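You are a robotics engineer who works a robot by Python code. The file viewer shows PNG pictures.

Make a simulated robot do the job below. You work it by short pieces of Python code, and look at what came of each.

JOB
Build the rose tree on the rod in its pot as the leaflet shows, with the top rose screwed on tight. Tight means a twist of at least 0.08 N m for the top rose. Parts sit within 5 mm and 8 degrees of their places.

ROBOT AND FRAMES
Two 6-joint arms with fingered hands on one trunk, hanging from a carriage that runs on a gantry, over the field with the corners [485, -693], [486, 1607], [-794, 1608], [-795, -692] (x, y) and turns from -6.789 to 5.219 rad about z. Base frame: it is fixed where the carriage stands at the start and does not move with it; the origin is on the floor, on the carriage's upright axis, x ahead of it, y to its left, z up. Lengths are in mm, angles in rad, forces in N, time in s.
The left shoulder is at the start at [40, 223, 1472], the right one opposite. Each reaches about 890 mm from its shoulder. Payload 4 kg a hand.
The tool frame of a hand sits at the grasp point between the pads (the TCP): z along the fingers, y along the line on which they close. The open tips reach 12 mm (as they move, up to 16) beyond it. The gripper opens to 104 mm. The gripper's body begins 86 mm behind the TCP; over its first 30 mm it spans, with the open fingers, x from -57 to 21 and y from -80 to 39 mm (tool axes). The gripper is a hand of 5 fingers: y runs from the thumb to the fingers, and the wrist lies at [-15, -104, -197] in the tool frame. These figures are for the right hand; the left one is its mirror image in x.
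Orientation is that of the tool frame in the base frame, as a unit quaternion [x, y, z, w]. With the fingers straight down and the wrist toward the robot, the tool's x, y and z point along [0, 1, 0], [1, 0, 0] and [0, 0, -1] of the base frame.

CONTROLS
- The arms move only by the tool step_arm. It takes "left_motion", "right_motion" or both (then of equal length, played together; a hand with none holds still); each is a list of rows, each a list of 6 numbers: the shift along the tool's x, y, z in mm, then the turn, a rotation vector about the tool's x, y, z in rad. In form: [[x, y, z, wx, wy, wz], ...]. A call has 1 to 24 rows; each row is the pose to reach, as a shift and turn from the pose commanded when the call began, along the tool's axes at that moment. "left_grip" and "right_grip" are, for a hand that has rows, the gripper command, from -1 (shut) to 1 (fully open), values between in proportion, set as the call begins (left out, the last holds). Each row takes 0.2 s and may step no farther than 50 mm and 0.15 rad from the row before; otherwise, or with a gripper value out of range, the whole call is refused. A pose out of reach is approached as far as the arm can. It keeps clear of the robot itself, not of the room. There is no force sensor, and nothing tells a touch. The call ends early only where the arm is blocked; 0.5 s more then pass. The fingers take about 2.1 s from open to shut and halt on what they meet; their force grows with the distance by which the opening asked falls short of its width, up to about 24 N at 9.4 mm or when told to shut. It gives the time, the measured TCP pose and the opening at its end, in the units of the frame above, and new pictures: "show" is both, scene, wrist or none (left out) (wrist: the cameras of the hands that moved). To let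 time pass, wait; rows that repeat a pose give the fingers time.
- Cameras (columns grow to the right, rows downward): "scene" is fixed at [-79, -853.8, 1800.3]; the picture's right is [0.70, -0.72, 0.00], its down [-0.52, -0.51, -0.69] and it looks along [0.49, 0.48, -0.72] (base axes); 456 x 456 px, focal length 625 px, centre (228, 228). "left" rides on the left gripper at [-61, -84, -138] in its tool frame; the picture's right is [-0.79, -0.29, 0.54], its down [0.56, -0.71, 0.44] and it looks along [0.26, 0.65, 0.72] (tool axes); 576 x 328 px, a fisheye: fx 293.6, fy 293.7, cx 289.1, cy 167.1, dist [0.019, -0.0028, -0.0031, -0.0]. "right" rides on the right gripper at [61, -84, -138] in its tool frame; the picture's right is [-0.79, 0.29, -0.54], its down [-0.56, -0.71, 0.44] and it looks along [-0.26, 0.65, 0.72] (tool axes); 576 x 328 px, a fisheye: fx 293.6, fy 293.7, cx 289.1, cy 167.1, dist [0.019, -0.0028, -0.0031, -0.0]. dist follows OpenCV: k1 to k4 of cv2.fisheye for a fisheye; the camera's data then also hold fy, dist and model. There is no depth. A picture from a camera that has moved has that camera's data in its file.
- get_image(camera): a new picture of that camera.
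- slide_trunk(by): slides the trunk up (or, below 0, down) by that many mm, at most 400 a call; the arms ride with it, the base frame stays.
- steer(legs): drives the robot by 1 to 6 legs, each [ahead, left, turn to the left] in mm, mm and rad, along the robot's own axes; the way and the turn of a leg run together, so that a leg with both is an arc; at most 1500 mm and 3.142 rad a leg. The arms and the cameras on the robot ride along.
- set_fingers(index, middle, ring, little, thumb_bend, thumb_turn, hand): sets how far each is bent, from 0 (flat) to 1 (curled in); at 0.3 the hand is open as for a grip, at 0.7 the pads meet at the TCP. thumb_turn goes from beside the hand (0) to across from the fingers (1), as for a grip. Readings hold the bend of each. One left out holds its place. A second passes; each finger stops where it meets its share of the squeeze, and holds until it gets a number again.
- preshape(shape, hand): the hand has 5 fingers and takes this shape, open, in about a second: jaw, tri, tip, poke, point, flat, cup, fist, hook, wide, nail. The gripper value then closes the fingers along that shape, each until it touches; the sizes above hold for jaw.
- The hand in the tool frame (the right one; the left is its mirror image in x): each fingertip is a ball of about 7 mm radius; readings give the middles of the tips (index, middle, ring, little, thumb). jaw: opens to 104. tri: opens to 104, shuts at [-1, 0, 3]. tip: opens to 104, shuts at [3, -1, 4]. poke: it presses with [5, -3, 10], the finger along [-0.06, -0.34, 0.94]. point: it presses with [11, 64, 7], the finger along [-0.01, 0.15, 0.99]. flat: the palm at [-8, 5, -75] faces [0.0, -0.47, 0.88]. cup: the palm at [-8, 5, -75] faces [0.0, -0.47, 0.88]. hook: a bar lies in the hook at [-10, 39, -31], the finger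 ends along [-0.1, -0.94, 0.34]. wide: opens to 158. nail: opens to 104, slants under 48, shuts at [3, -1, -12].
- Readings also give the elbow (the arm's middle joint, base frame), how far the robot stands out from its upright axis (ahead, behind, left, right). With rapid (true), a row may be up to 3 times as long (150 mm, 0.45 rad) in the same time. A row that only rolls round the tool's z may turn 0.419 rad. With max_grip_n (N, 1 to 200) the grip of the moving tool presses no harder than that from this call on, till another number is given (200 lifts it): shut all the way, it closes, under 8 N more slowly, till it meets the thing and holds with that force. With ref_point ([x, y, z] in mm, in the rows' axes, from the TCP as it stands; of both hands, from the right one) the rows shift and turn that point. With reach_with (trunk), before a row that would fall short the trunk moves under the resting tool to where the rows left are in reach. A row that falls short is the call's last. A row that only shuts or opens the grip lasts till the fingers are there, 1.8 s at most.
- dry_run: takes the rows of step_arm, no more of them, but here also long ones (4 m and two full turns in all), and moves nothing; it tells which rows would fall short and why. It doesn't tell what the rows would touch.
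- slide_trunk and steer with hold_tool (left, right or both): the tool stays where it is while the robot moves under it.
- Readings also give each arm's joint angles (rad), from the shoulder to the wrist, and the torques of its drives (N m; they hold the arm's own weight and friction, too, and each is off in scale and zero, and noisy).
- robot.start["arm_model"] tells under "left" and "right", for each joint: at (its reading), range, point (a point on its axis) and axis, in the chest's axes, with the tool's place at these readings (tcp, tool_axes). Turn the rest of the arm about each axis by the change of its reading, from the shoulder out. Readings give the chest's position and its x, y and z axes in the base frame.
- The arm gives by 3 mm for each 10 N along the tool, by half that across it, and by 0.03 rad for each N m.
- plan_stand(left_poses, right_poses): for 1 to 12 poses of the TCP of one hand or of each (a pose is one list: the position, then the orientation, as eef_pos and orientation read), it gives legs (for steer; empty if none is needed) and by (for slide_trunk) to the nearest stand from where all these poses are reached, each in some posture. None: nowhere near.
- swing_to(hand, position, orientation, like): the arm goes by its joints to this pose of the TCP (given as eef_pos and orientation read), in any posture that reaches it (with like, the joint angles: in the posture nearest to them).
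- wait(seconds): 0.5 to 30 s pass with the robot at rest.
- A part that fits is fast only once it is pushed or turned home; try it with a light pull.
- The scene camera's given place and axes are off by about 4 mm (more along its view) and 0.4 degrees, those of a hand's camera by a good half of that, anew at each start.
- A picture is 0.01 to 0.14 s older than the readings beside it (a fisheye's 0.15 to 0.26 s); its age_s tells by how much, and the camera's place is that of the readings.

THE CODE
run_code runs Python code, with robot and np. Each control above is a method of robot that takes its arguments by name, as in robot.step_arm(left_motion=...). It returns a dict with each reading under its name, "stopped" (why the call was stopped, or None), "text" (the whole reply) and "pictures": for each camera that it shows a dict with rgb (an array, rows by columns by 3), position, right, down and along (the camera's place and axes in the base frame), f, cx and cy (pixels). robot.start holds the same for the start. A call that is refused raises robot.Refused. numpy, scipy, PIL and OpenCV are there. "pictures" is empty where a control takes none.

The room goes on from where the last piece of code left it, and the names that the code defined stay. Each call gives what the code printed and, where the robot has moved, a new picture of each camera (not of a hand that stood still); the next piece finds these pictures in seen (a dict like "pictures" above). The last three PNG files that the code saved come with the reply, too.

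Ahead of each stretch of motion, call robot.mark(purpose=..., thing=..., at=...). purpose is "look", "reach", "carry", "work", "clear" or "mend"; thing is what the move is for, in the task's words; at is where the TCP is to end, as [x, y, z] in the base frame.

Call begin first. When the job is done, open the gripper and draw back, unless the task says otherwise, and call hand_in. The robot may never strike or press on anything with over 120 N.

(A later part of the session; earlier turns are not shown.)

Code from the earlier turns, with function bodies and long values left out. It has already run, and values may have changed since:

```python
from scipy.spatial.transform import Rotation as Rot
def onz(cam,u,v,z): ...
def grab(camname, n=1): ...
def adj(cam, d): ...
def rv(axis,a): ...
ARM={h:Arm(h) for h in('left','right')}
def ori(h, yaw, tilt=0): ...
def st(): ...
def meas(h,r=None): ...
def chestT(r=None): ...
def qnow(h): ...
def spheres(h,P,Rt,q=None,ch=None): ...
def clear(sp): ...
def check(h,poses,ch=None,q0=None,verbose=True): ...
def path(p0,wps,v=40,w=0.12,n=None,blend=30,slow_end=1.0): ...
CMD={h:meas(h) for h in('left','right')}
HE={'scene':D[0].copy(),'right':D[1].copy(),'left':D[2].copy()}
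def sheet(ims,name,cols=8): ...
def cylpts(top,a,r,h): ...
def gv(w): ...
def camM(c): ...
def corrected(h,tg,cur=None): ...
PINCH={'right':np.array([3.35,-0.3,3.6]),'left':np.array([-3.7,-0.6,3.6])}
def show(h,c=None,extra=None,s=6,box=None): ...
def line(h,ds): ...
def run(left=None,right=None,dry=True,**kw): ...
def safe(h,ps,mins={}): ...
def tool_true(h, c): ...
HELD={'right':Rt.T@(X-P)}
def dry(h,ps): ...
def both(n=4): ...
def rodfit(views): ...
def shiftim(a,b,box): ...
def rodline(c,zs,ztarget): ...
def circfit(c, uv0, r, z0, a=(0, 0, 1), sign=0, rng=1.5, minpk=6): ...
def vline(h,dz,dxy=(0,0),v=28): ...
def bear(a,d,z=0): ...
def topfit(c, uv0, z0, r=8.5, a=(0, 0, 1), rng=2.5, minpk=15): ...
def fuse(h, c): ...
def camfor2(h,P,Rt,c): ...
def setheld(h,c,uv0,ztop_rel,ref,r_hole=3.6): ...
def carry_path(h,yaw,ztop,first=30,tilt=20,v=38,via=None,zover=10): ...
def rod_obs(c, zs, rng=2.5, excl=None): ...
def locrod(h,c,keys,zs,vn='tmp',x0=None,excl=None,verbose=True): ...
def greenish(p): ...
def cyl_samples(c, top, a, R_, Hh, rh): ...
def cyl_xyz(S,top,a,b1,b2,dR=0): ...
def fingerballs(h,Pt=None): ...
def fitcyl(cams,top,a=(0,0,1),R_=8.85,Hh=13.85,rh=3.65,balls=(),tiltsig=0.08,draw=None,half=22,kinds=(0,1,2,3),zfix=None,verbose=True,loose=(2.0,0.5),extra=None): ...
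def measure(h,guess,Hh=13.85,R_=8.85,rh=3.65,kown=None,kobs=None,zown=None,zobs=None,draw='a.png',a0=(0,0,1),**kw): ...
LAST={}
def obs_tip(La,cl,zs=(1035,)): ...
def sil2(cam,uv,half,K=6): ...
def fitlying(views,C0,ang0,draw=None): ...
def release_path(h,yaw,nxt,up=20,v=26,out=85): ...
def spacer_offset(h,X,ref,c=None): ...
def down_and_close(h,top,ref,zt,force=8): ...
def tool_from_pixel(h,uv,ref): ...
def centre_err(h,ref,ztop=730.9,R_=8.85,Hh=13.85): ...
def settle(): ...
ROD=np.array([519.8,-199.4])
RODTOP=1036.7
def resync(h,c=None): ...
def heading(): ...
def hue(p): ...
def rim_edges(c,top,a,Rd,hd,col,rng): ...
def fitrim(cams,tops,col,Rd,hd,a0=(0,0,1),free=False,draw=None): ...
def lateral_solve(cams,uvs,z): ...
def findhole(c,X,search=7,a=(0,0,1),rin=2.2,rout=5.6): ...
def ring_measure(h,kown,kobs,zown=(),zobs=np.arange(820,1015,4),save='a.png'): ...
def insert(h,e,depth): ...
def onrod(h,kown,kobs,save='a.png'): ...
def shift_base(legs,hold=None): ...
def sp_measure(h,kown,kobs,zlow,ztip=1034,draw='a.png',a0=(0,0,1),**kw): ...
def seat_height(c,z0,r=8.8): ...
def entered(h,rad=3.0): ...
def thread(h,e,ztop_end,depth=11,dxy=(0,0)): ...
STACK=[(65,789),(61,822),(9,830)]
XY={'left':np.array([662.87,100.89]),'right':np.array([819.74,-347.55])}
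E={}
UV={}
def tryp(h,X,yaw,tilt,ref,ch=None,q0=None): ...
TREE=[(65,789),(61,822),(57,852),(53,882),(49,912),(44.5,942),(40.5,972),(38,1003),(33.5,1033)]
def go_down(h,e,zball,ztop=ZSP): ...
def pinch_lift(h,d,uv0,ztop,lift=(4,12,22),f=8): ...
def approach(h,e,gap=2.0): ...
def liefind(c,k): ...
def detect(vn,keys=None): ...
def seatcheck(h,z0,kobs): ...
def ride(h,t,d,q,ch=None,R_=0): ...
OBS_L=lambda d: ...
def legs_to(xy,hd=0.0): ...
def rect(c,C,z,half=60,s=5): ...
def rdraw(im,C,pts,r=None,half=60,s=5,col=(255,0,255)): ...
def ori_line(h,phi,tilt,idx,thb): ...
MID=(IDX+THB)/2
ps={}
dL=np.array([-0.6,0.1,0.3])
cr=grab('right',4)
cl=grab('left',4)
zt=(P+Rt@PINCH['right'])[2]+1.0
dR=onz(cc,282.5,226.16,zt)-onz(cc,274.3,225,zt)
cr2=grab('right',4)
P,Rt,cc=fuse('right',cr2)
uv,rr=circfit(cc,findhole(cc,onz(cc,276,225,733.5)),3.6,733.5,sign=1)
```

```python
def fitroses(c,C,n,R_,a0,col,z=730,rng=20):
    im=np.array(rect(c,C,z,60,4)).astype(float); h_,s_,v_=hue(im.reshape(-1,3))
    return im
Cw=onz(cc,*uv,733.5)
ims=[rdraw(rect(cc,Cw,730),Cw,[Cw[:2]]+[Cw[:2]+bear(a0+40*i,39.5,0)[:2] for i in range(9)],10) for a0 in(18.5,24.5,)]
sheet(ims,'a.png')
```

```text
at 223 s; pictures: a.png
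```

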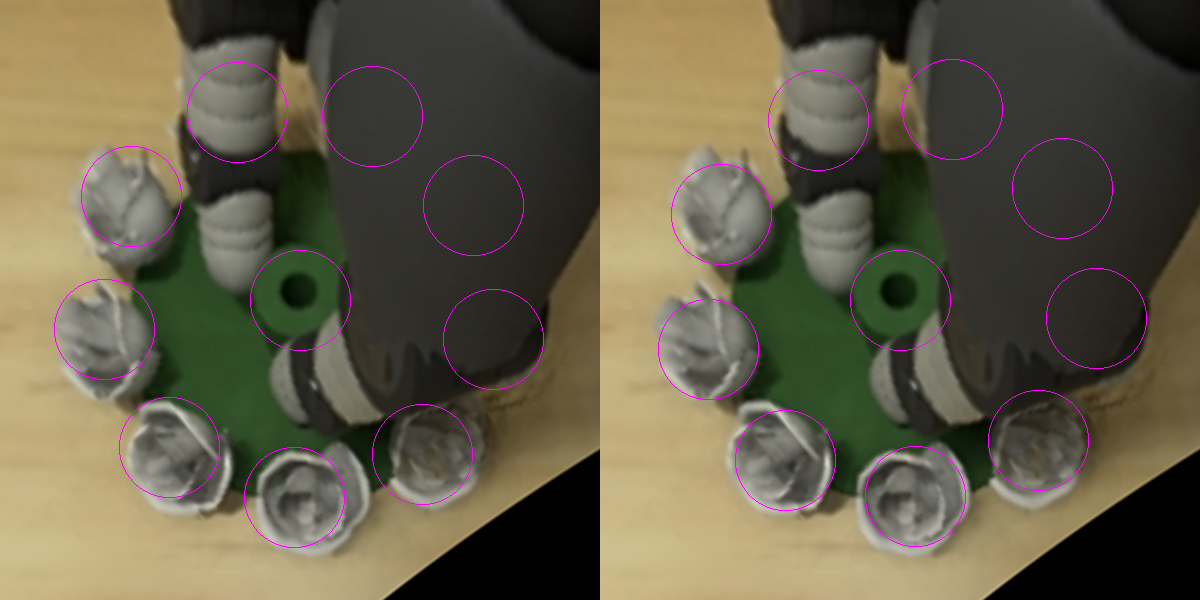

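```python
IDXR,THBR=np.array([9.8,47,4.0]),np.array([0,-49,2.7]); MIDR=(IDXR+THBR)/2
RW=ori_line('right',12.5,20,IDXR,THBR)
r=run(right=line('right',[[0,0,6],[0,0,16],[0,0,24]]))
Mw=Cw[:2]+bear(-77.5,8.45,0)[:2]
tg=(np.r_[Mw,757]-RW@MIDR,RW); cur=fuse('right',grab('right'))[:2]
pR=path(CMD['right'],[corrected('right',tg,(CMD['right'][0]+[-2.2,-0.3,0.3],CMD['right'][1]))],n=6); safe('right',pR)
r=run(right=pR,right_grip=1); settle()
cr=grab('right',4); P,Rt,cc=fuse('right',cr); uv,rr=circfit(cc,findhole(cc,Cw),3.6,733.5,sign=1); Cw=onz(cc,*uv,733.5); print(uv,Cw,P+Rt@MIDR,st()['right_gripper_width'],st()['right_fingertips'][::4])
tips=[P+Rt@np.array(t) for t in st()['right_fingertips'][::4]]
sheet([rdraw(rdraw(rect(cc,Cw,730,70,4.5),Cw,[Cw[:2]]+[Cw[:2]+bear(22.5+40*i,39.5,0)[:2] for i in range(9)],10,70,4.5),Cw,tips,8,70,4.5,(0,255,255))],'a.png')
```

```text
right pos [ 836.7 -208.9  758.9] meas-cmd [-3.11 -0.17 -0.45] rot mrad [-1.56  1.31  6.47] w 15.6 tips [7.4, 12.4, 4.4] [0.5, -15.4, 2.6]
t 223.6 stopped None chest [333.1, -70.0, 1422.8]
right n 6 ikerr 0.0 margin 0.35 dq 0.05 {'rod': 35, 'stack': 110, 'table': 54, 'leaflet': 132, 'wall': 50} q [ 0.22 -0.05  1.04  0.47 -0.7  -0.27]
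right pos [ 841.8 -226.4  758. ] meas-cmd [-2.53 -1.23 -0.16] rot mrad [-1.08  5.39  4.74] w 83.6 tips [9.8, 49.2, 4.1] [0.3, -51.5, 2.5]
t 225.3 stopped None chest [333.1, -70.0, 1422.8]
[251.47 235.34] [ 836.98 -211.56  733.5 ] [ 839.57 -220.52  755.92] 97.0 [[11.5, 57.1, 4.4], [0.5, -59.3, 1.7]]
at 226 s; pictures: scene, right, a.png
```

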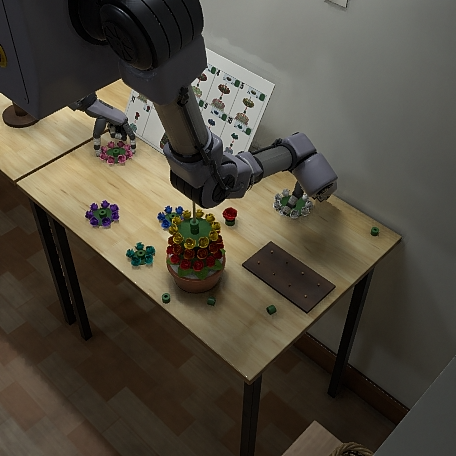

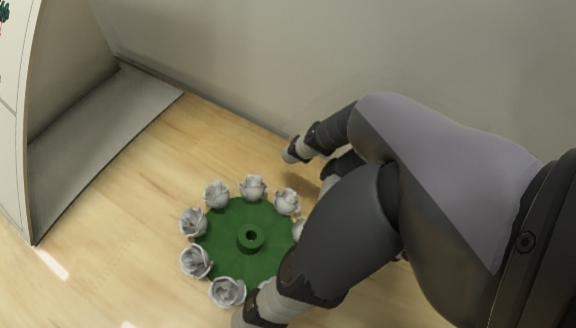

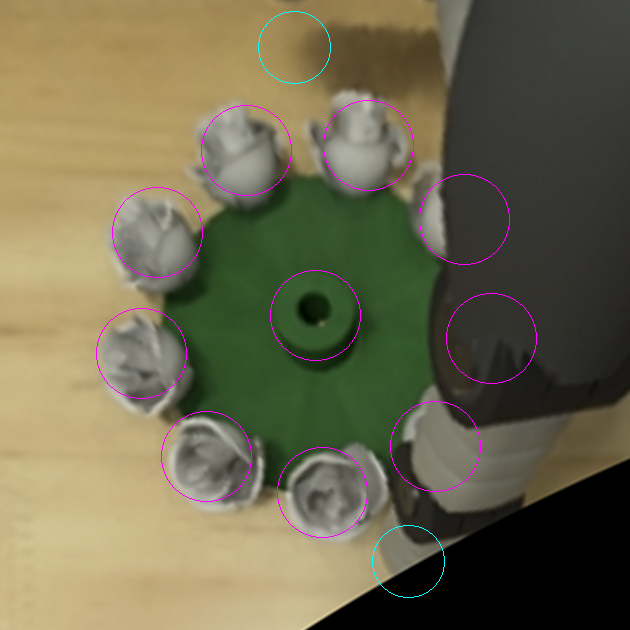

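```python
robot.mark(purpose='reach',thing='white rose ring',at=[839,-220,730])
RW=ori_line('right',14.2,20,IDXR,THBR); Mw=Cw[:2]+bear(14.2-90,8.45,0)[:2]
tg=corrected('right',(np.r_[Mw,729.8]-RW@MIDR,RW),(P,Rt))
r=run(right=path(CMD['right'],[tg],n=4)); 
r=run(right=line('right',[[0,0,0]]),right_grip=-1,max_grip_n=8); settle(); settle()
cr=grab('right',4); P,Rt,cc=fuse('right',cr); uv,rr=circfit(cc,findhole(cc,Cw),3.6,733.5,sign=1); print(uv,onz(cc,*uv,733.5),P+Rt@MIDR,st()['right_gripper_width'],st()['right_fingertips'][::4])
show('right',cr,None,s=4,box=(160,120,350,328)).save('a.png')
```

```text
right pos [ 841.6 -225.6  732.5] meas-cmd [-2.34 -1.24  0.45] rot mrad [ 0.52 -0.53  4.95] w 97.0 tips [11.5, 57.1, 4.4] [0.5, -59.3, 1.7]
t 227.6 stopped None chest [333.1, -70.0, 1422.8]
right pos [ 841.5 -225.4  732.5] meas-cmd [-2.44 -1.04  0.45] rot mrad [0.05 2.47 3.94] w 82.4 tips [10.3, 49.1, 4.0] [-0.4, -47.5, 3.2]
t 228.8 stopped None chest [333.1, -70.0, 1422.8]
[262.84 214.57] [ 842.28 -211.81  733.5 ] [ 840.6  -219.09  731.06] 81.0 [[9.6, 46.6, 3.5], [-0.6, -45.3, 3.0]]
at 230 s; pictures: scene, right, a.png
```

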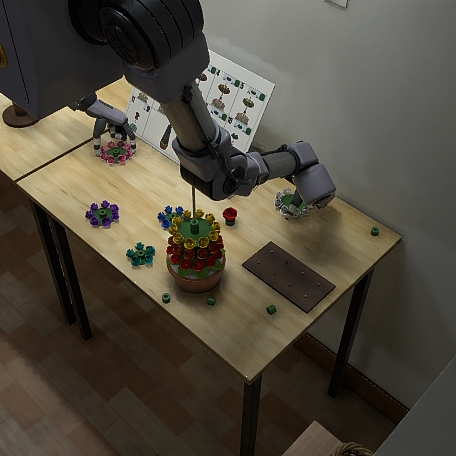

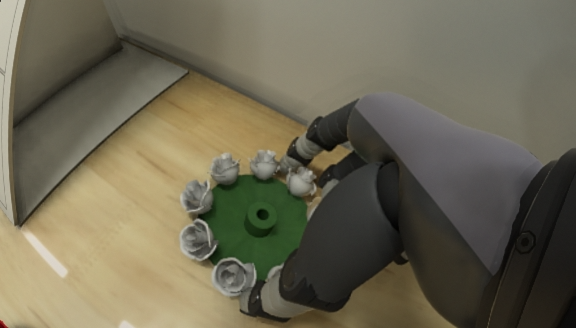

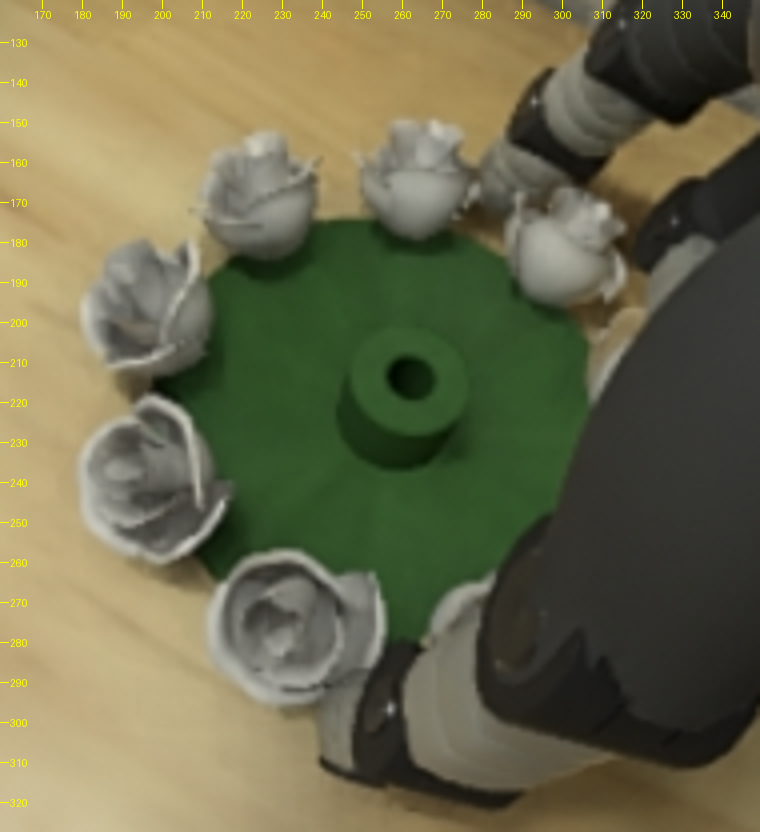

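```python
C2={'right':cr,'left':grab('left',4)}
for h,uv0 in(('left',(302.1,221.7)),('right',(262.8,214.6))):
    P,Rt,cc=fuse(h,C2[h]); uv,rr=circfit(cc,uv0,3.6,733.5,sign=1); HELD[h]=Rt.T@(onz(cc,*uv,733.5)-P); UV[h]=uv; print(h,uv,rr,HELD[h])
RPICK={h:CMD[h][1] for h in XY}
robot.mark(purpose='carry',thing='white rose ring and pink rose ring',at=[519.8,-199.4,1074])
ds=[[0,0,z] for z in(4,12,24,38,46)]
r=run(left=line('left',ds),right=line('right',ds)); settle()
C3={h:grab(h,3) for h in XY}
for h in XY:
    P,Rt,cc=fuse(h,C3[h]); X=P+Rt@HELD[h]; print(h,circfit(cc,UV[h],3.6,X[2],sign=1),st()[h+'_gripper_width'])
sheet([show('left',c,None,s=3,box=(220,130,410,328)) for c in(C2['left'],C3['left'])],'a.png')
sheet([show('right',c,None,s=3,box=(160,130,350,328)) for c in(C2['right'],C3['right'])],'b.png')
```

```text
left [302.19 221.49] 3.523790694555086 [-4.86 -0.13  1.19]
right [262.84 214.57] 3.5783808137233724 [12.29  1.69  3.39]
left pos [658.9 250.6 778. ] meas-cmd [-0.67  0.42 -0.11] rot mrad [-3.14 12.05  2.78] w 73.6 tips [-9.4, 39.8, 4.5] [-0.5, -44.1, 2.4]
right pos [ 842.  -223.9  777.2] meas-cmd [-1.94  0.46 -0.85] rot mrad [-1.43  3.76  4.21] w 81.0 tips [9.6, 46.6, 3.5] [-0.6, -45.3, 3.0]
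t 231.3 stopped None chest [333.1, -70.0, 1422.8]
left (array([301.81, 221.59]), np.float64(3.4573465690444816)) 73.6
right (array([263.23, 214.25]), np.float64(3.6001486484738385)) 81.0
at 232 s; pictures: scene, right, left, a.png, b.png
```

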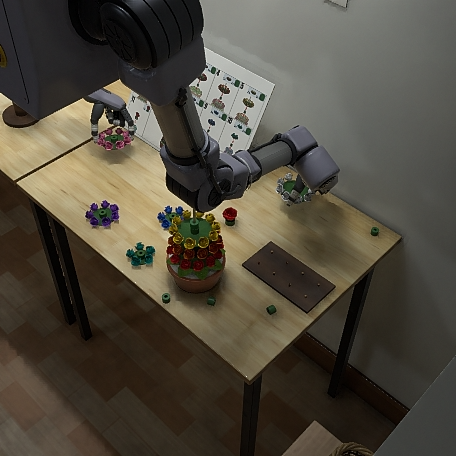

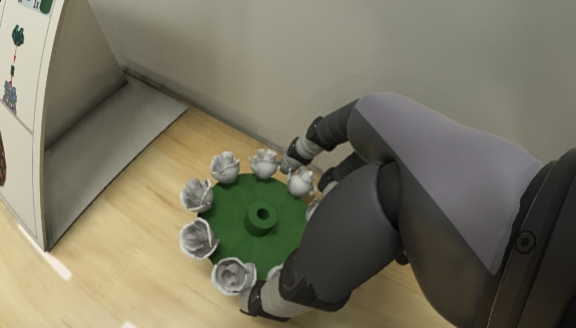

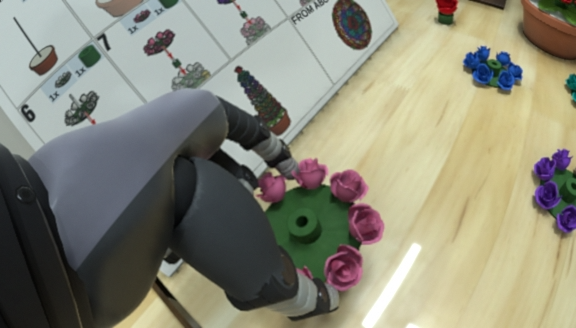

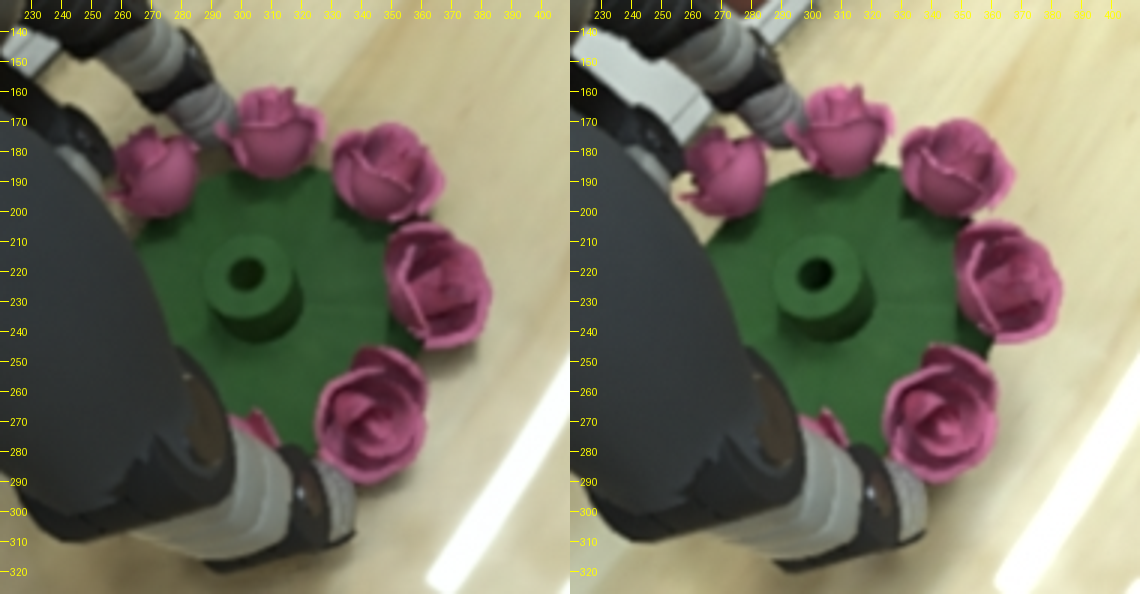

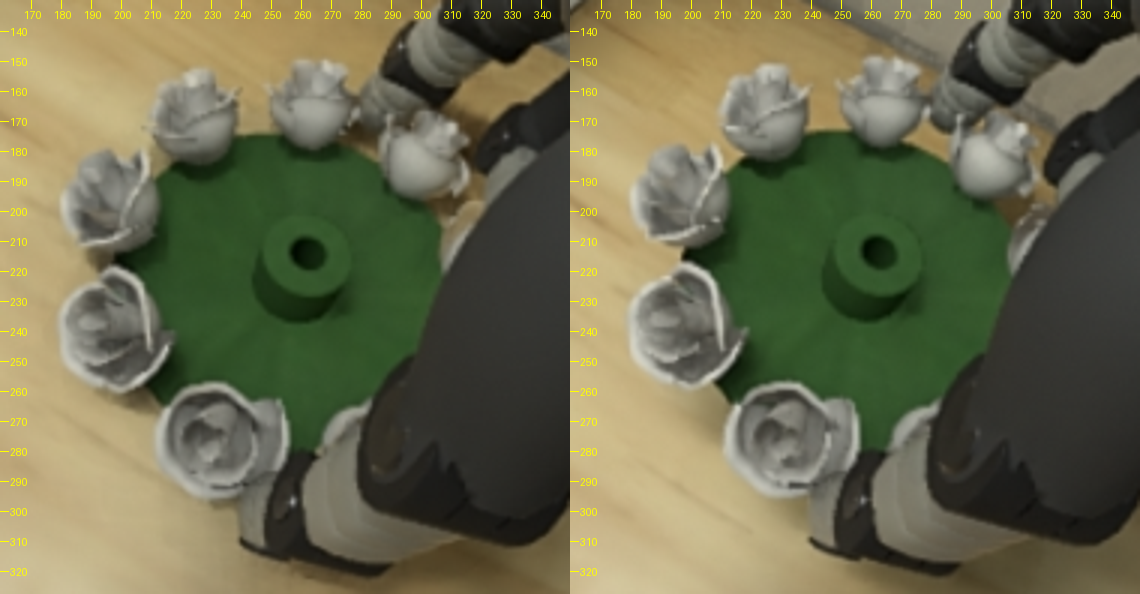

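```python
def hq(h,X,yaw):
    R0=RPICK[h]; R_=rv([0,0,1],np.radians(yaw)-np.arctan2(R0[1,1],R0[0,1]))@R0; return (np.array(X,float)-R_@HELD[h],R_)
d,lg=legs_to([119,-71])
tR=hq('right',np.r_[ROD-d,1074],30); tL=hq('left',np.r_[np.array([592,25])-d,1046],-45)
pR=path(CMD['right'],[hq('right',[820,-225,900],15),tR],n=12,blend=60); pL=path(CMD['left'],[hq('left',[690,180,930],-38),tL],n=12,blend=60)
safe('left',pL); safe('right',pR); q=check('right',pR,verbose=False)[3]; print(ride('right',tR,d,q))
for h,ps,R_ in(('left',pL,55),('right',pR,60)): print(h,clear(np.array([np.r_[p+Rt@HELD[h]-[0,0,6],R_] for p,Rt in ps])))
r=run(left=pL,right=pR)
assert (meas('right')[0]+meas('right')[1]@HELD['right'])[2]>1069
shift_base(lg)
KO=['sp_far','sp_near','teal','pin1','pin2','pin3','pin4','pin5','pin6','pin7','pin8']; ZO=np.r_[np.arange(910,935,6),np.arange(975,1026,3)]
e=ring_measure('right',['purple','teal'],KO,zobs=ZO); print(e)
```

```text
left n 12 ikerr 0.0 margin 0.15 dq 0.14 {'rod': 253, 'stack': 284, 'table': 90, 'leaflet': 76, 'wall': 57} q [ 0.31 -0.16  1.87  0.51 -1.86 -0.41]
right n 12 ikerr 0.0 margin 0.13 dq 0.14 {'rod': 38, 'stack': 119, 'table': 88, 'leaflet': 136, 'wall': 54} q [ 0.08 -0.08  2.28  0.51 -1.88 -0.13]
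{'rod': 58, 'stack': 159, 'table': 315, 'leaflet': 205, 'wall': 138}
left {'rod': np.float64(306.39515694030075), 'stack': np.float64(284.92281617387454), 'table': np.float64(15.920374358961226), 'leaflet': np.float64(53.60471606510835), 'wall': np.float64(83.89999999999998)}
right {'rod': np.float64(153.41013562605823), 'stack': np.float64(167.11170653801236), 'table': np.float64(9.267277242712453), 'leaflet': np.float64(79.21836243356779), 'wall': np.float64(44.08462679811362)}
left pos [ 812.2   29.1 1043.8] meas-cmd [ 2.5  -0.34 -1.66] rot mrad [ 3.75 10.42  2.29] w 73.4 tips [-9.4, 39.8, 4.5] [-0.5, -44.1, 2.4]
right pos [ 737.2 -212.1 1073.2] meas-cmd [-1.58 -1.84  0.17] rot mrad [3.2  1.17 5.34] w 81.0 tips [9.6, 46.6, 3.5] [-0.6, -45.3, 3.0]
t 234.8 stopped None chest [333.0, -70.1, 1422.8]
steer None [120.8, -71.8, 1422.5] 0.0044 []
left pos [ 597.9   28.3 1044.3] meas-cmd [-0.26 -0.42 -0.05] rot mrad [4.51 8.6  2.41] w 73.4 tips [-9.4, 39.8, 4.5] [-0.5, -44.1, 2.4]
right pos [ 522.3 -211.7 1072.1] meas-cmd [-0.83 -0.18 -0.02] rot mrad [3.2  1.17 5.34] w 81.0 tips [9.6, 46.6, 3.5] [-0.6, -45.3, 3.0]
t 237.4 stopped None chest [120.3, -71.8, 1422.5]
VD [ 0.27  0.2   0.01 -0.32  0.48 -0.44] [-0.57  0.43  0.44 -0.94  1.02  2.19] u [263.73 213.54] [472.18  10.5 ]
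tri [-1.08 -1.09 38.81] [array([ 0.1, -0. ]), array([0., 0.])] lateral [-1.03 -1.02]
[-1.05 -1.04 38.81]
at 237 s; pictures: scene, right, left, a.png
```

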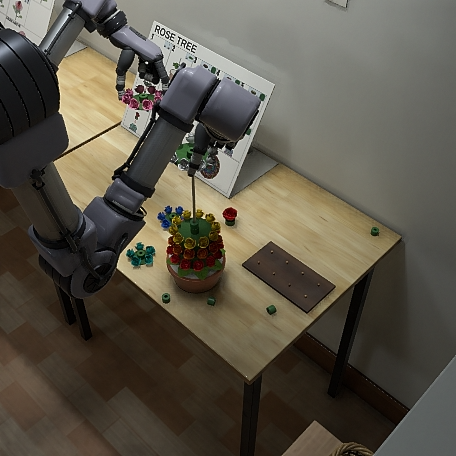

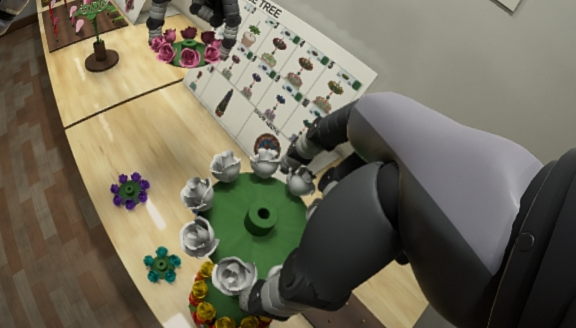

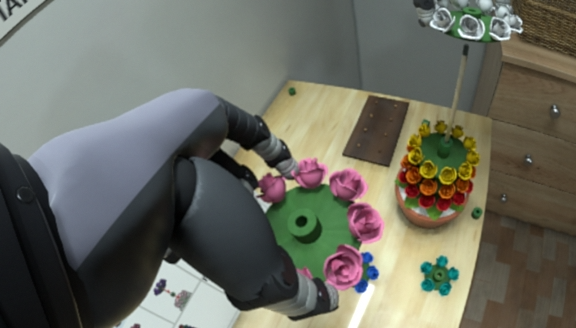

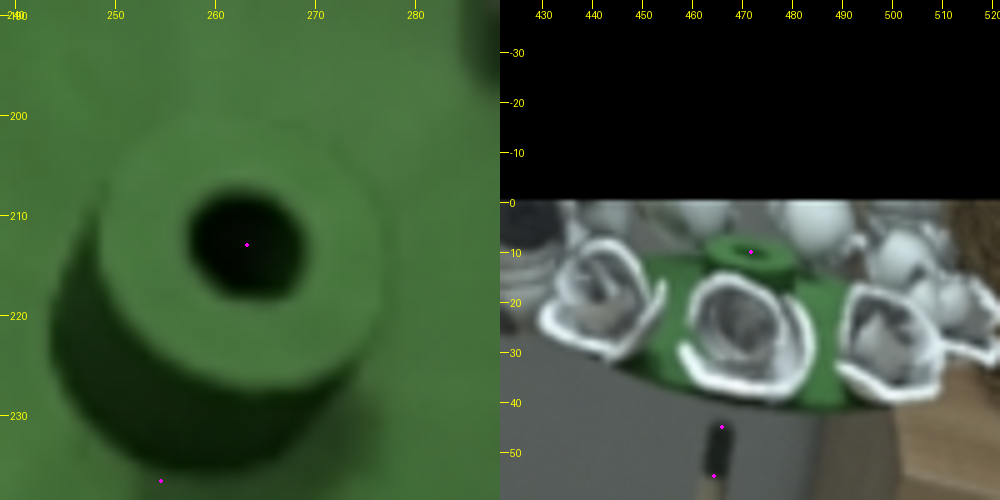

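```python
ct=adj(C2['right'],HE['right']); top0=onz(ct,262.84,214.57,733.5)
_,Rd,hd=fitrim([ct],[top0],'white',35,15.5,free=True)
X=LAST['X']; a,_,_=fitrim([LAST['cw'],LAST['co']],[X,X],'white',Rd,hd,draw='a.png')
a1,_,_=fitrim([LAST['cw']],[X],'white',Rd,hd)
```

```text
white tilt deg [ 0. -0.] Rd 38.48 hd 14.77 n [21] med 1.42
white tilt deg [ 3.97 -4.09] Rd 38.07 hd 14.79 n [19, 0] med 1.20
white tilt deg [ 3.97 -4.09] Rd 38.07 hd 14.79 n [19] med 1.20
at 237 s; pictures: a.png
```

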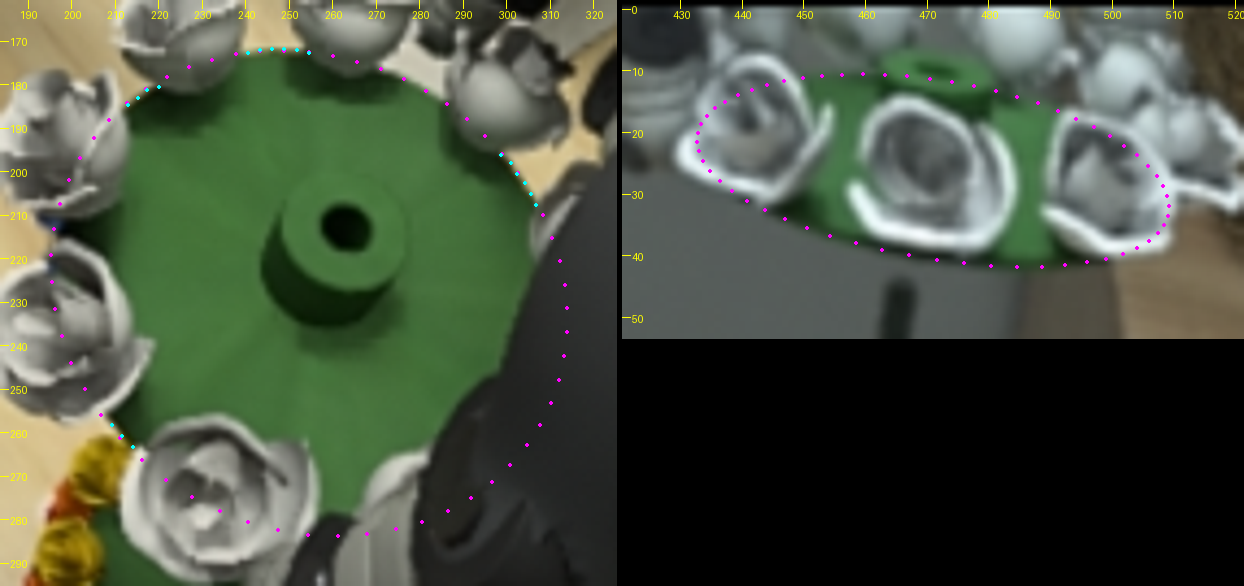

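```python
def level_to(h,X,a,Xt,n=3):
    # X: measured point on the held part, a: its axis; go to Xt with the axis upright
    Pt,Rt=tool_true(h,LAST['cw']); HELD[h]=Rt.T@(X-Pt)
    ax=np.cross(a,[0,0,1.]); Rc=Rot.from_rotvec(ax/max(np.linalg.norm(ax),1e-9)*np.arccos(min(1,a[2]))).as_matrix()
    P0,R0=CMD[h]; X0=P0+R0@HELD[h]; R1=Rc@R0; d=Xt-X; out=[]
    for s_,sz in {3:((.7,.4),(1,.85),(1,1)),2:((1,.7),(1,1))}[n]:
        R_=Rot.from_rotvec(Rot.from_matrix(Rc).as_rotvec()*s_).as_matrix()@R0; out.append((X0+d*[s_,s_,sz]-R_@HELD[h],R_))
    return out
X=np.r_[ROD+e[:2],RODTOP+e[2]]
ps=level_to('right',X,a,np.r_[ROD,RODTOP+19]); r=run(right=ps); settle()
ZO2=np.r_[np.arange(910,935,6),np.arange(975,1010,3)]
e=ring_measure('right',['purple','teal'],KO,zobs=ZO2); print(e)
X=LAST['X']; a,_,_=fitrim([LAST['cw'],LAST['co']],[X,X],'white',38.3,14.8,draw='b.png')
print(check('right',vline('right',-150),verbose=False)[2])
```

```text
right pos [ 525.5 -212.4 1054.5] meas-cmd [ 1.14 -1.72  1.01] rot mrad [ 4.45 -1.54  5.12] w 81.0 tips [9.6, 46.6, 3.5] [-0.6, -45.3, 3.0]
t 239.0 stopped None chest [120.4, -71.9, 1422.5]
VD [ 0.42  0.24  0.02 -0.31  0.75 -0.41] [-0.79  0.35  0.32 -0.7   1.19  2.39] u [263.95 213.5 ] [468.4   28.56]
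tri [ 0.39 -0.32 19.34] [array([ 0.2, -0.1]), array([0.1, 0.1])] lateral [ 0.49 -0.21]
[ 0.47 -0.24 19.34]
white tilt deg [ 0.02 -0.72] Rd 38.09 hd 14.88 n [17, 0] med 0.64
{'rod': np.float64(12.825501069401689), 'stack': np.float64(35.464863592743086), 'table': np.float64(198.9648635927431), 'leaflet': np.float64(290.01601106041375), 'wall': np.float64(356.4551605012339)}
at 240 s; pictures: scene, right, a.png, b.png
```

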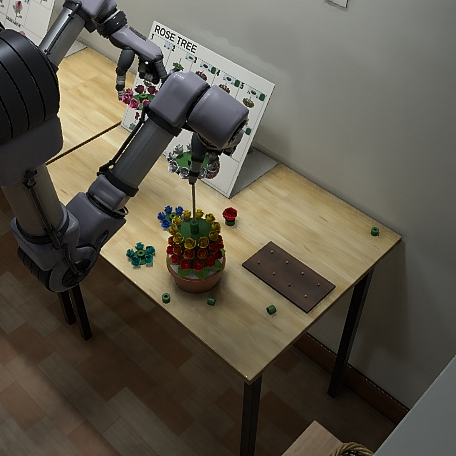

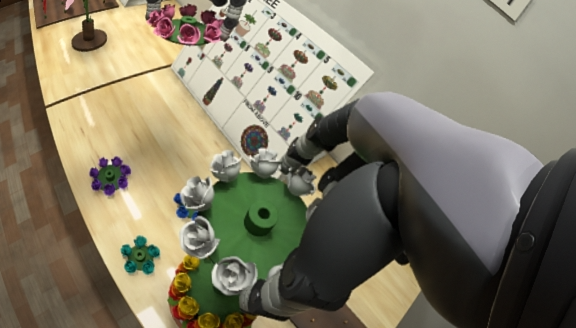

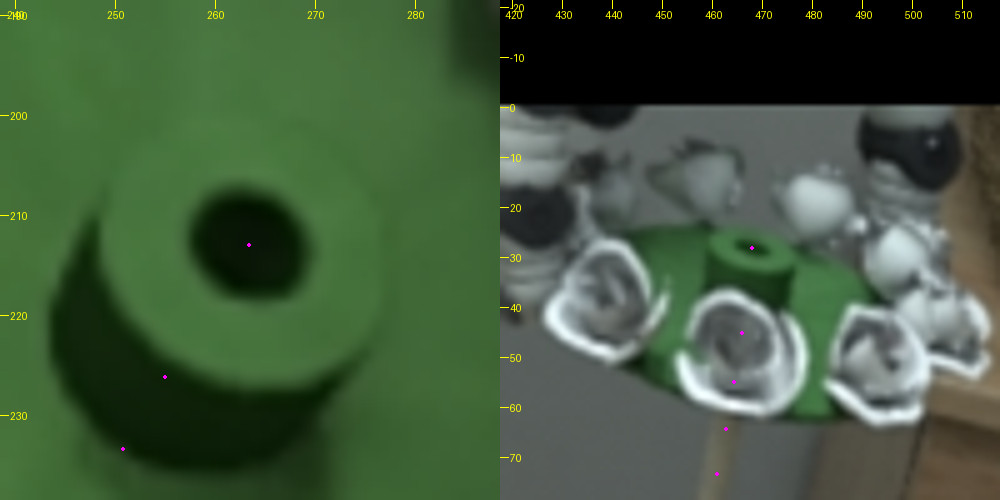

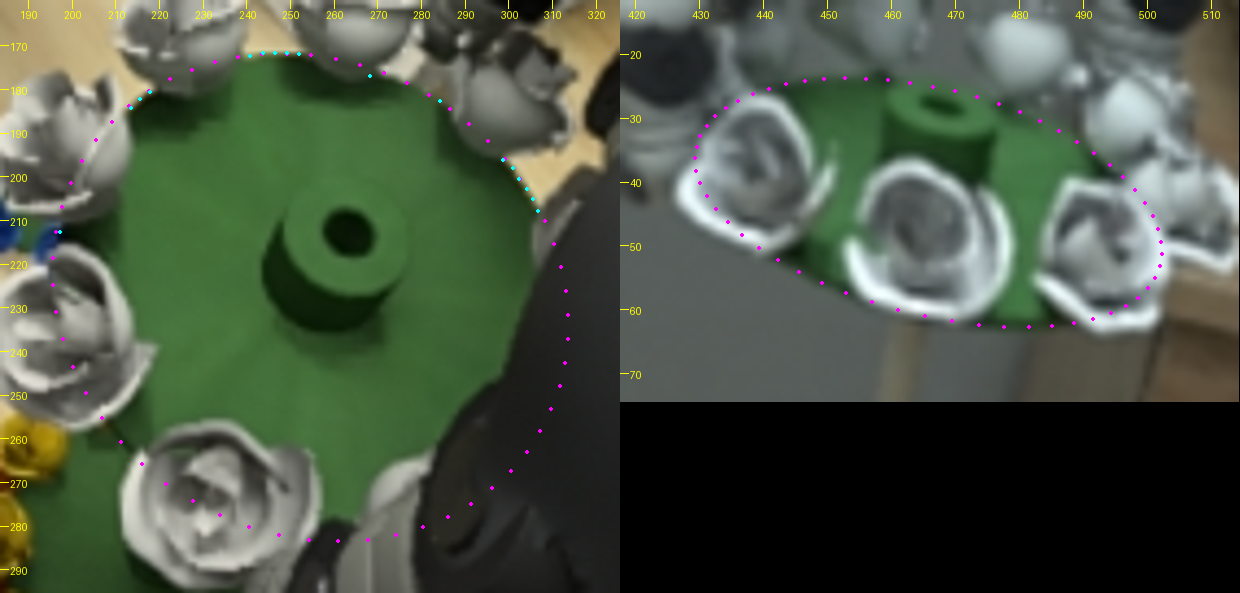

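```python
insert('right',np.array([0.42,-0.1,0]),13)
e=ring_measure('right',['purple','teal'],KO,zobs=ZO2[ZO2<1002]); print(e, st()['right_joint torques'])
```

```text
right pos [ 525.  -211.7 1040.9] meas-cmd [ 1.06 -1.12  0.41] rot mrad [3.51 1.31 3.74] w 81.0 tips [9.6, 46.6, 3.5] [-0.6, -45.3, 3.0]
t 240.6 stopped None chest [119.6, -71.8, 1422.4]
VD [ 0.43  0.69  0.03 -1.16  0.84 -0.86] [-0.81  0.42  0.42 -0.82  1.49  2.25] u [263.95 213.6 ] [467.1   39.23]
tri [ 0.42 -0.87  6.97] [array([-0.4,  0.2]), array([-0.2, -0.1])] lateral [ 0.2  -1.12]
[ 0.26 -1.06  6.97] [8.16, -1.94, -0.04, 6.58, -0.12, 0.59, -0.05]
at 241 s; pictures: scene, right, a.png
```

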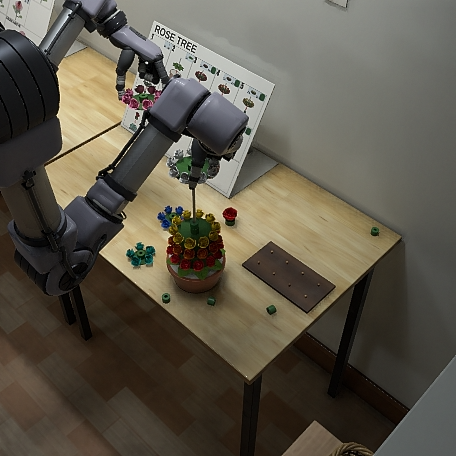

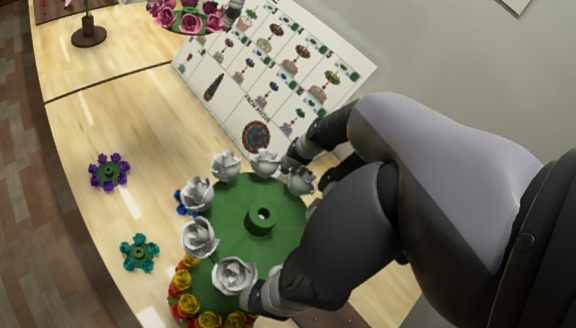

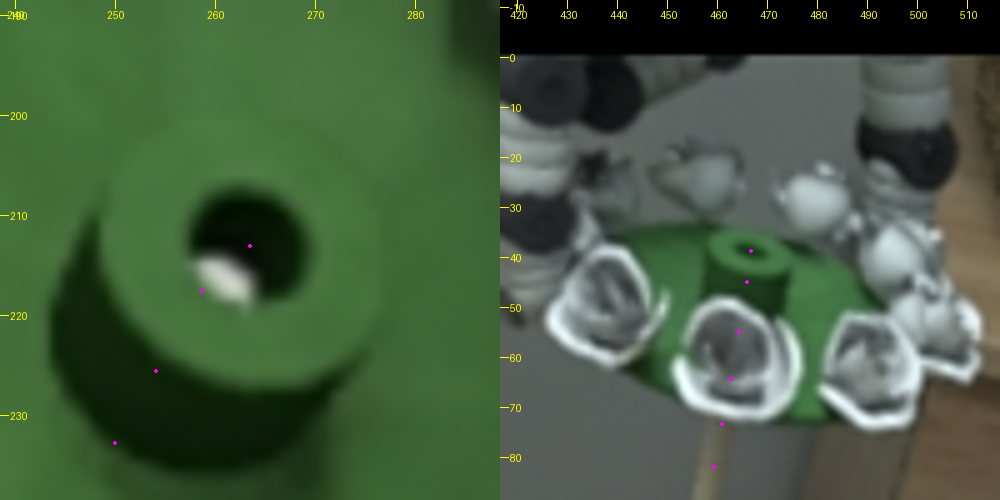

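```python
ps=vline('right',906.3-(RODTOP+e[2]),(-0.5,0.8),v=30); safe('right',ps,dict(rod=8))
r=run(right=ps)
robot.mark(purpose='clear',thing='white rose ring',at=[565,-285,935])
r=run(right=line('right',[[0,0,0]]*2),right_grip=1); settle()
seatcheck('right',903.5,KO)
```

```text
right n 7 ikerr 0.0 margin 0.23 dq 0.08 {'rod': 12, 'stack': 35, 'table': 199, 'leaflet': 290, 'wall': 357} q [-0.12 -0.11  1.92  0.41 -1.34 -0.47]
right pos [ 524.7 -210.1  903.6] meas-cmd [ 1.26 -0.32  0.49] rot mrad [ 4.45 -1.54  5.12] w 78.3 tips [10.2, 46.0, 5.0] [-0.1, -46.2, 3.2]
t 242.9 stopped None chest [119.9, -72.0, 1422.4]
right pos [ 522.8 -209.3  902.6] meas-cmd [-0.64  0.48 -0.51] rot mrad [ 4.45 -1.54  5.12] w 94.8 tips [11.6, 56.0, 3.6] [1.2, -59.6, 1.0]
t 248.3 stopped None chest [119.8, -71.7, 1422.4]
pinch [ 521.51 -205.67  900.33] own (np.float32(45.45637), np.float64(901.75)) 94.8
obs (np.float32(41.76653), np.float64(903.5))
at 250 s; pictures: scene, right, a.png
```

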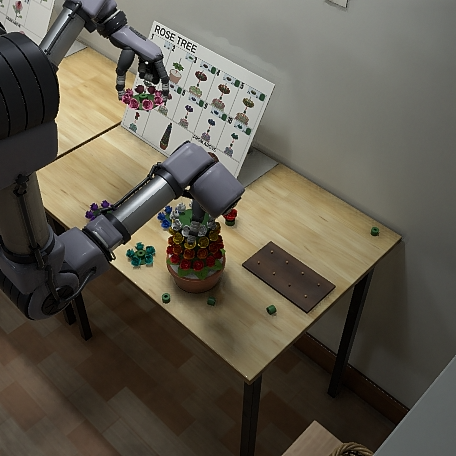

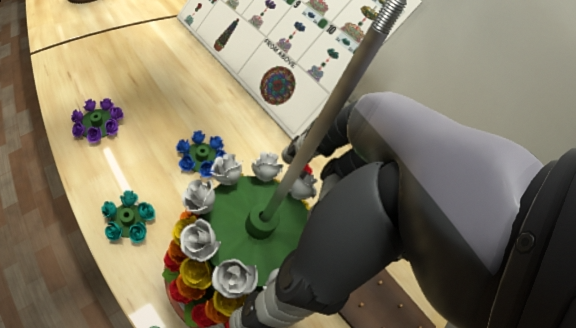

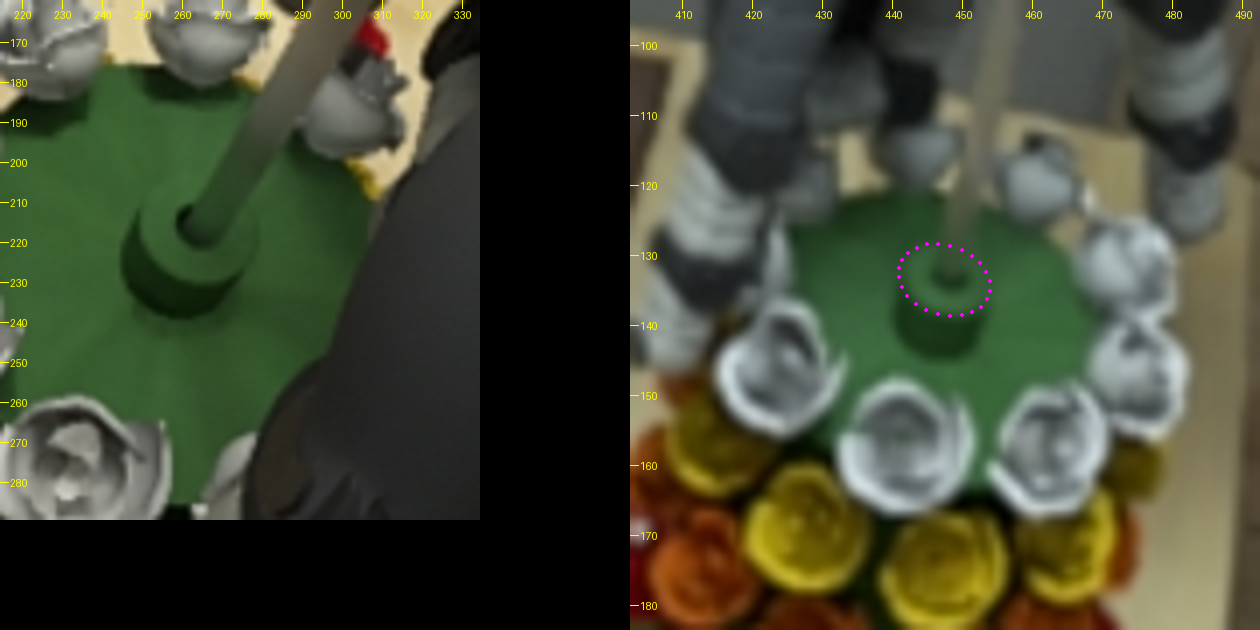

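```python
STACK[:]=TREE[:5]
IS,TS=np.array([6.6,13.0,4.1]),np.array([0.1,-14.8,3.0]); MS=(IS+TS)/2
def tryR(h,X,R_,ref,ch=None,q0=None):
    P=np.array(X,float)-R_@ref; c,Rc_=ch or chestT(); a=ARM[h]; q=qnow(h) if q0 is None else q0
    for i in range(2): q,e=a.ik(Rc_.T@(P-c),Rc_.T@R_,q)
    return round(float(e),1),round(float(np.min(np.minimum(q-a.rng[:,0],a.rng[:,1]-q))),2),{k:round(v) for k,v in clear(spheres(h,P,R_,q,(c,Rc_))).items()},q
def about(R_,phi,deg): return Rot.from_rotvec(bear(phi,np.radians(deg),0)).as_matrix()@R_
for t0 in(-45,-35,-25):
    R_=ori_line('right',80,t0,IS,TS); print(t0,tryR('right',[561.2,-383.8,727.3],R_,MS),R_[2])
    R2=about(R_,80,90); print(' up in tool',R2[2])
    for ph in(0,20,40):
        R3=rv([0,0,1],np.radians(ph-80))@R2; print('   ',ph,tryR('right',np.r_[ROD,1062],R3,MS),tryR('right',np.r_[ROD,916],R3,MS))
```

```text
-45 (0.0, 0.3, {'rod': 129, 'stack': 67, 'table': 16, 'leaflet': 328, 'wall': 374}, array([-0.01,  0.34,  1.02,  1.84, -0.69, -2.71])) [-0.68  0.19 -0.71]
 up in tool [ 0.7  -0.14 -0.7 ]
    0 (0.0, 0.14, {'rod': 42, 'stack': 140, 'table': 312, 'leaflet': 370, 'wall': 380}, array([-0.2 , -0.09,  2.37,  0.42, -1.45,  0.57])) (0.0, 0.36, {'rod': 22, 'stack': 0, 'table': 187, 'leaflet': 303, 'wall': 380}, array([-0.28, -0.04,  1.98,  0.54, -1.02,  0.36]))
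    20 (0.0, 0.25, {'rod': 42, 'stack': 140, 'table': 312, 'leaflet': 362, 'wall': 366}, array([-0.08,  0.15,  2.27,  0.81, -1.53,  0.48])) (0.0, 0.49, {'rod': 22, 'stack': 0, 'table': 187, 'leaflet': 293, 'wall': 366}, array([-0.14,  0.09,  1.87,  0.82, -1.23,  0.13]))
    40 (0.0, 0.3, {'rod': 42, 'stack': 140, 'table': 321, 'leaflet': 356, 'wall': 341}, array([ 0.09,  0.21,  2.1 ,  1.06, -1.71,  0.26])) (0.0, 0.52, {'rod': 22, 'stack': 0, 'table': 187, 'leaflet': 287, 'wall': 341}, array([ 0.03,  0.13,  1.7 ,  0.97, -1.49, -0.13]))
-35 (0.0, 0.7, {'rod': 131, 'stack': 69, 'table': 20, 'leaflet': 326, 'wall': 362}, array([ 0.01,  0.32,  1.1 ,  1.51, -0.72, -2.3 ])) [-0.54  0.16 -0.82]
 up in tool [ 0.81 -0.17 -0.57]
    0 (0.0, 0.17, {'rod': 38, 'stack': 129, 'table': 315, 'leaflet': 370, 'wall': 380}, array([-0.26,  0.09,  2.34,  0.67, -1.26,  0.72])) (0.0, 0.47, {'rod': 24, 'stack': -7, 'table': 175, 'leaflet': 302, 'wall': 380}, array([-0.29,  0.07,  1.92,  0.81, -0.93,  0.37]))
    20 (0.0, 0.31, {'rod': 38, 'stack': 129, 'table': 321, 'leaflet': 360, 'wall': 364}, array([-0.1 ,  0.28,  2.2 ,  1.05, -1.38,  0.55])) (0.0, 0.58, {'rod': 24, 'stack': -7, 'table': 175, 'leaflet': 292, 'wall': 364}, array([-0.12,  0.18,  1.78,  1.07, -1.2 ,  0.13]))
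    40 (0.0, 0.36, {'rod': 38, 'stack': 129, 'table': 321, 'leaflet': 348, 'wall': 339}, array([ 0.1 ,  0.28,  2.  ,  1.26, -1.65,  0.32])) (0.0, 0.5, {'rod': 24, 'stack': -7, 'table': 175, 'leaflet': 284, 'wall': 339}, array([ 0.09,  0.18,  1.57,  1.15, -1.5 , -0.11]))
-25 (0.0, 0.71, {'rod': 134, 'stack': 72, 'table': 22, 'leaflet': 325, 'wall': 351}, array([ 0.06,  0.3 ,  1.09,  1.29, -0.83, -2.02])) [-0.4   0.13 -0.91]
 up in tool [ 0.89 -0.19 -0.41]
    0 (0.0, 0.23, {'rod': 35, 'stack': 117, 'table': 310, 'leaflet': 369, 'wall': 380}, array([-0.3 ,  0.22,  2.28,  0.9 , -1.06,  0.77])) (0.0, 0.56, {'rod': 25, 'stack': -8, 'table': 164, 'leaflet': 302, 'wall': 380}, array([-0.28,  0.16,  1.84,  1.11, -0.86,  0.32]))
    20 (0.0, 0.4, {'rod': 35, 'stack': 117, 'table': 310, 'leaflet': 358, 'wall': 362}, array([-0.11,  0.36,  2.11,  1.27, -1.26,  0.55])) (0.0, 0.63, {'rod': 25, 'stack': -8, 'table': 164, 'leaflet': 290, 'wall': 362}, array([-0.08,  0.23,  1.66,  1.3 , -1.19,  0.1 ]))
    40 (0.0, 0.4, {'rod': 35, 'stack': 117, 'table': 310, 'leaflet': 341, 'wall': 339}, array([ 0.11,  0.32,  1.89,  1.43, -1.61,  0.34])) (0.0, 0.47, {'rod': 25, 'stack': -8, 'table': 164, 'leaflet': 279, 'wall': 339}, array([ 0.15,  0.2 ,  1.4 ,  1.31, -1.54, -0.11]))
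at 250 s; pictures: none, as the robot has not moved
```

```python
P,Rt=CMD['right']
p1=path(CMD['right'],[(P+[0,0,16],Rt),(P+bear(-58,20,29),Rt),(P+bear(-60,75,33),Rt)],v=26,blend=8); safe('right',p1,dict(rod=10))
RL=ori_line('right',80,-40,IS,TS); CL=np.array([561.2,-383.8,726.15])
Rm_=ori('right',50,0)
p2=path(p1[-1],[(np.array([572,-345,890.])-Rm_@MS,Rm_),(CL+[0,0,55]-RL@MS,RL),(CL+[0,0,24]-RL@MS,RL)],v=42,w=0.125,blend=40); safe('right',p2); print(len(p1),len(p2),dry('right',p1+p2))
r=run(right=p1)
robot.mark(purpose='reach',thing='spacer 5 (lying)',at=[561.2,-383.8,727])
r=run(right=p2,right_grip=gv(30)); settle()
cr=grab('right',4); P,Rt,cc=fuse('right',cr); print(P+Rt@MS,st()['right_gripper_width'])
a0=bear(170,1,0); show('right',cr,cylpts(CL+6.9*a0,a0,8.85,13.8)[::3],s=6,box=(230,160,360,280)).save('a.png')
```

```text
right n 6 ikerr 0.0 margin 0.29 dq 0.07 {'rod': 12, 'stack': 16, 'table': 209, 'leaflet': 295, 'wall': 320} q [-0.01  0.13  1.91  0.62 -1.39 -0.36]
right n 12 ikerr 0.0 margin 0.55 dq 0.31 {'rod': 80, 'stack': 53, 'table': 41, 'leaflet': 309, 'wall': 310} q [-0.07  0.34  1.23  1.56 -0.67 -2.33]
6 12 every row is in reach
right pos [ 561.6 -275.3  936.5] meas-cmd [ 0.66 -0.57  0.39] rot mrad [5.23 0.31 3.53] w 94.8 tips [11.6, 56.0, 3.6] [1.2, -59.6, 1.0]
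t 253.3 stopped None chest [119.7, -71.6, 1422.4]
right pos [ 562.8 -382.9  755.5] meas-cmd [1.19 0.99 0.4 ] rot mrad [3.79 1.72 2.39] w 29.7 tips [7.0, 22.1, 4.3] [-0.4, -23.1, 2.5]
t 256.2 stopped None chest [119.7, -71.8, 1422.5]
[ 563.21 -381.36  751.39] 29.7
at 257 s; pictures: scene, right, a.png
```

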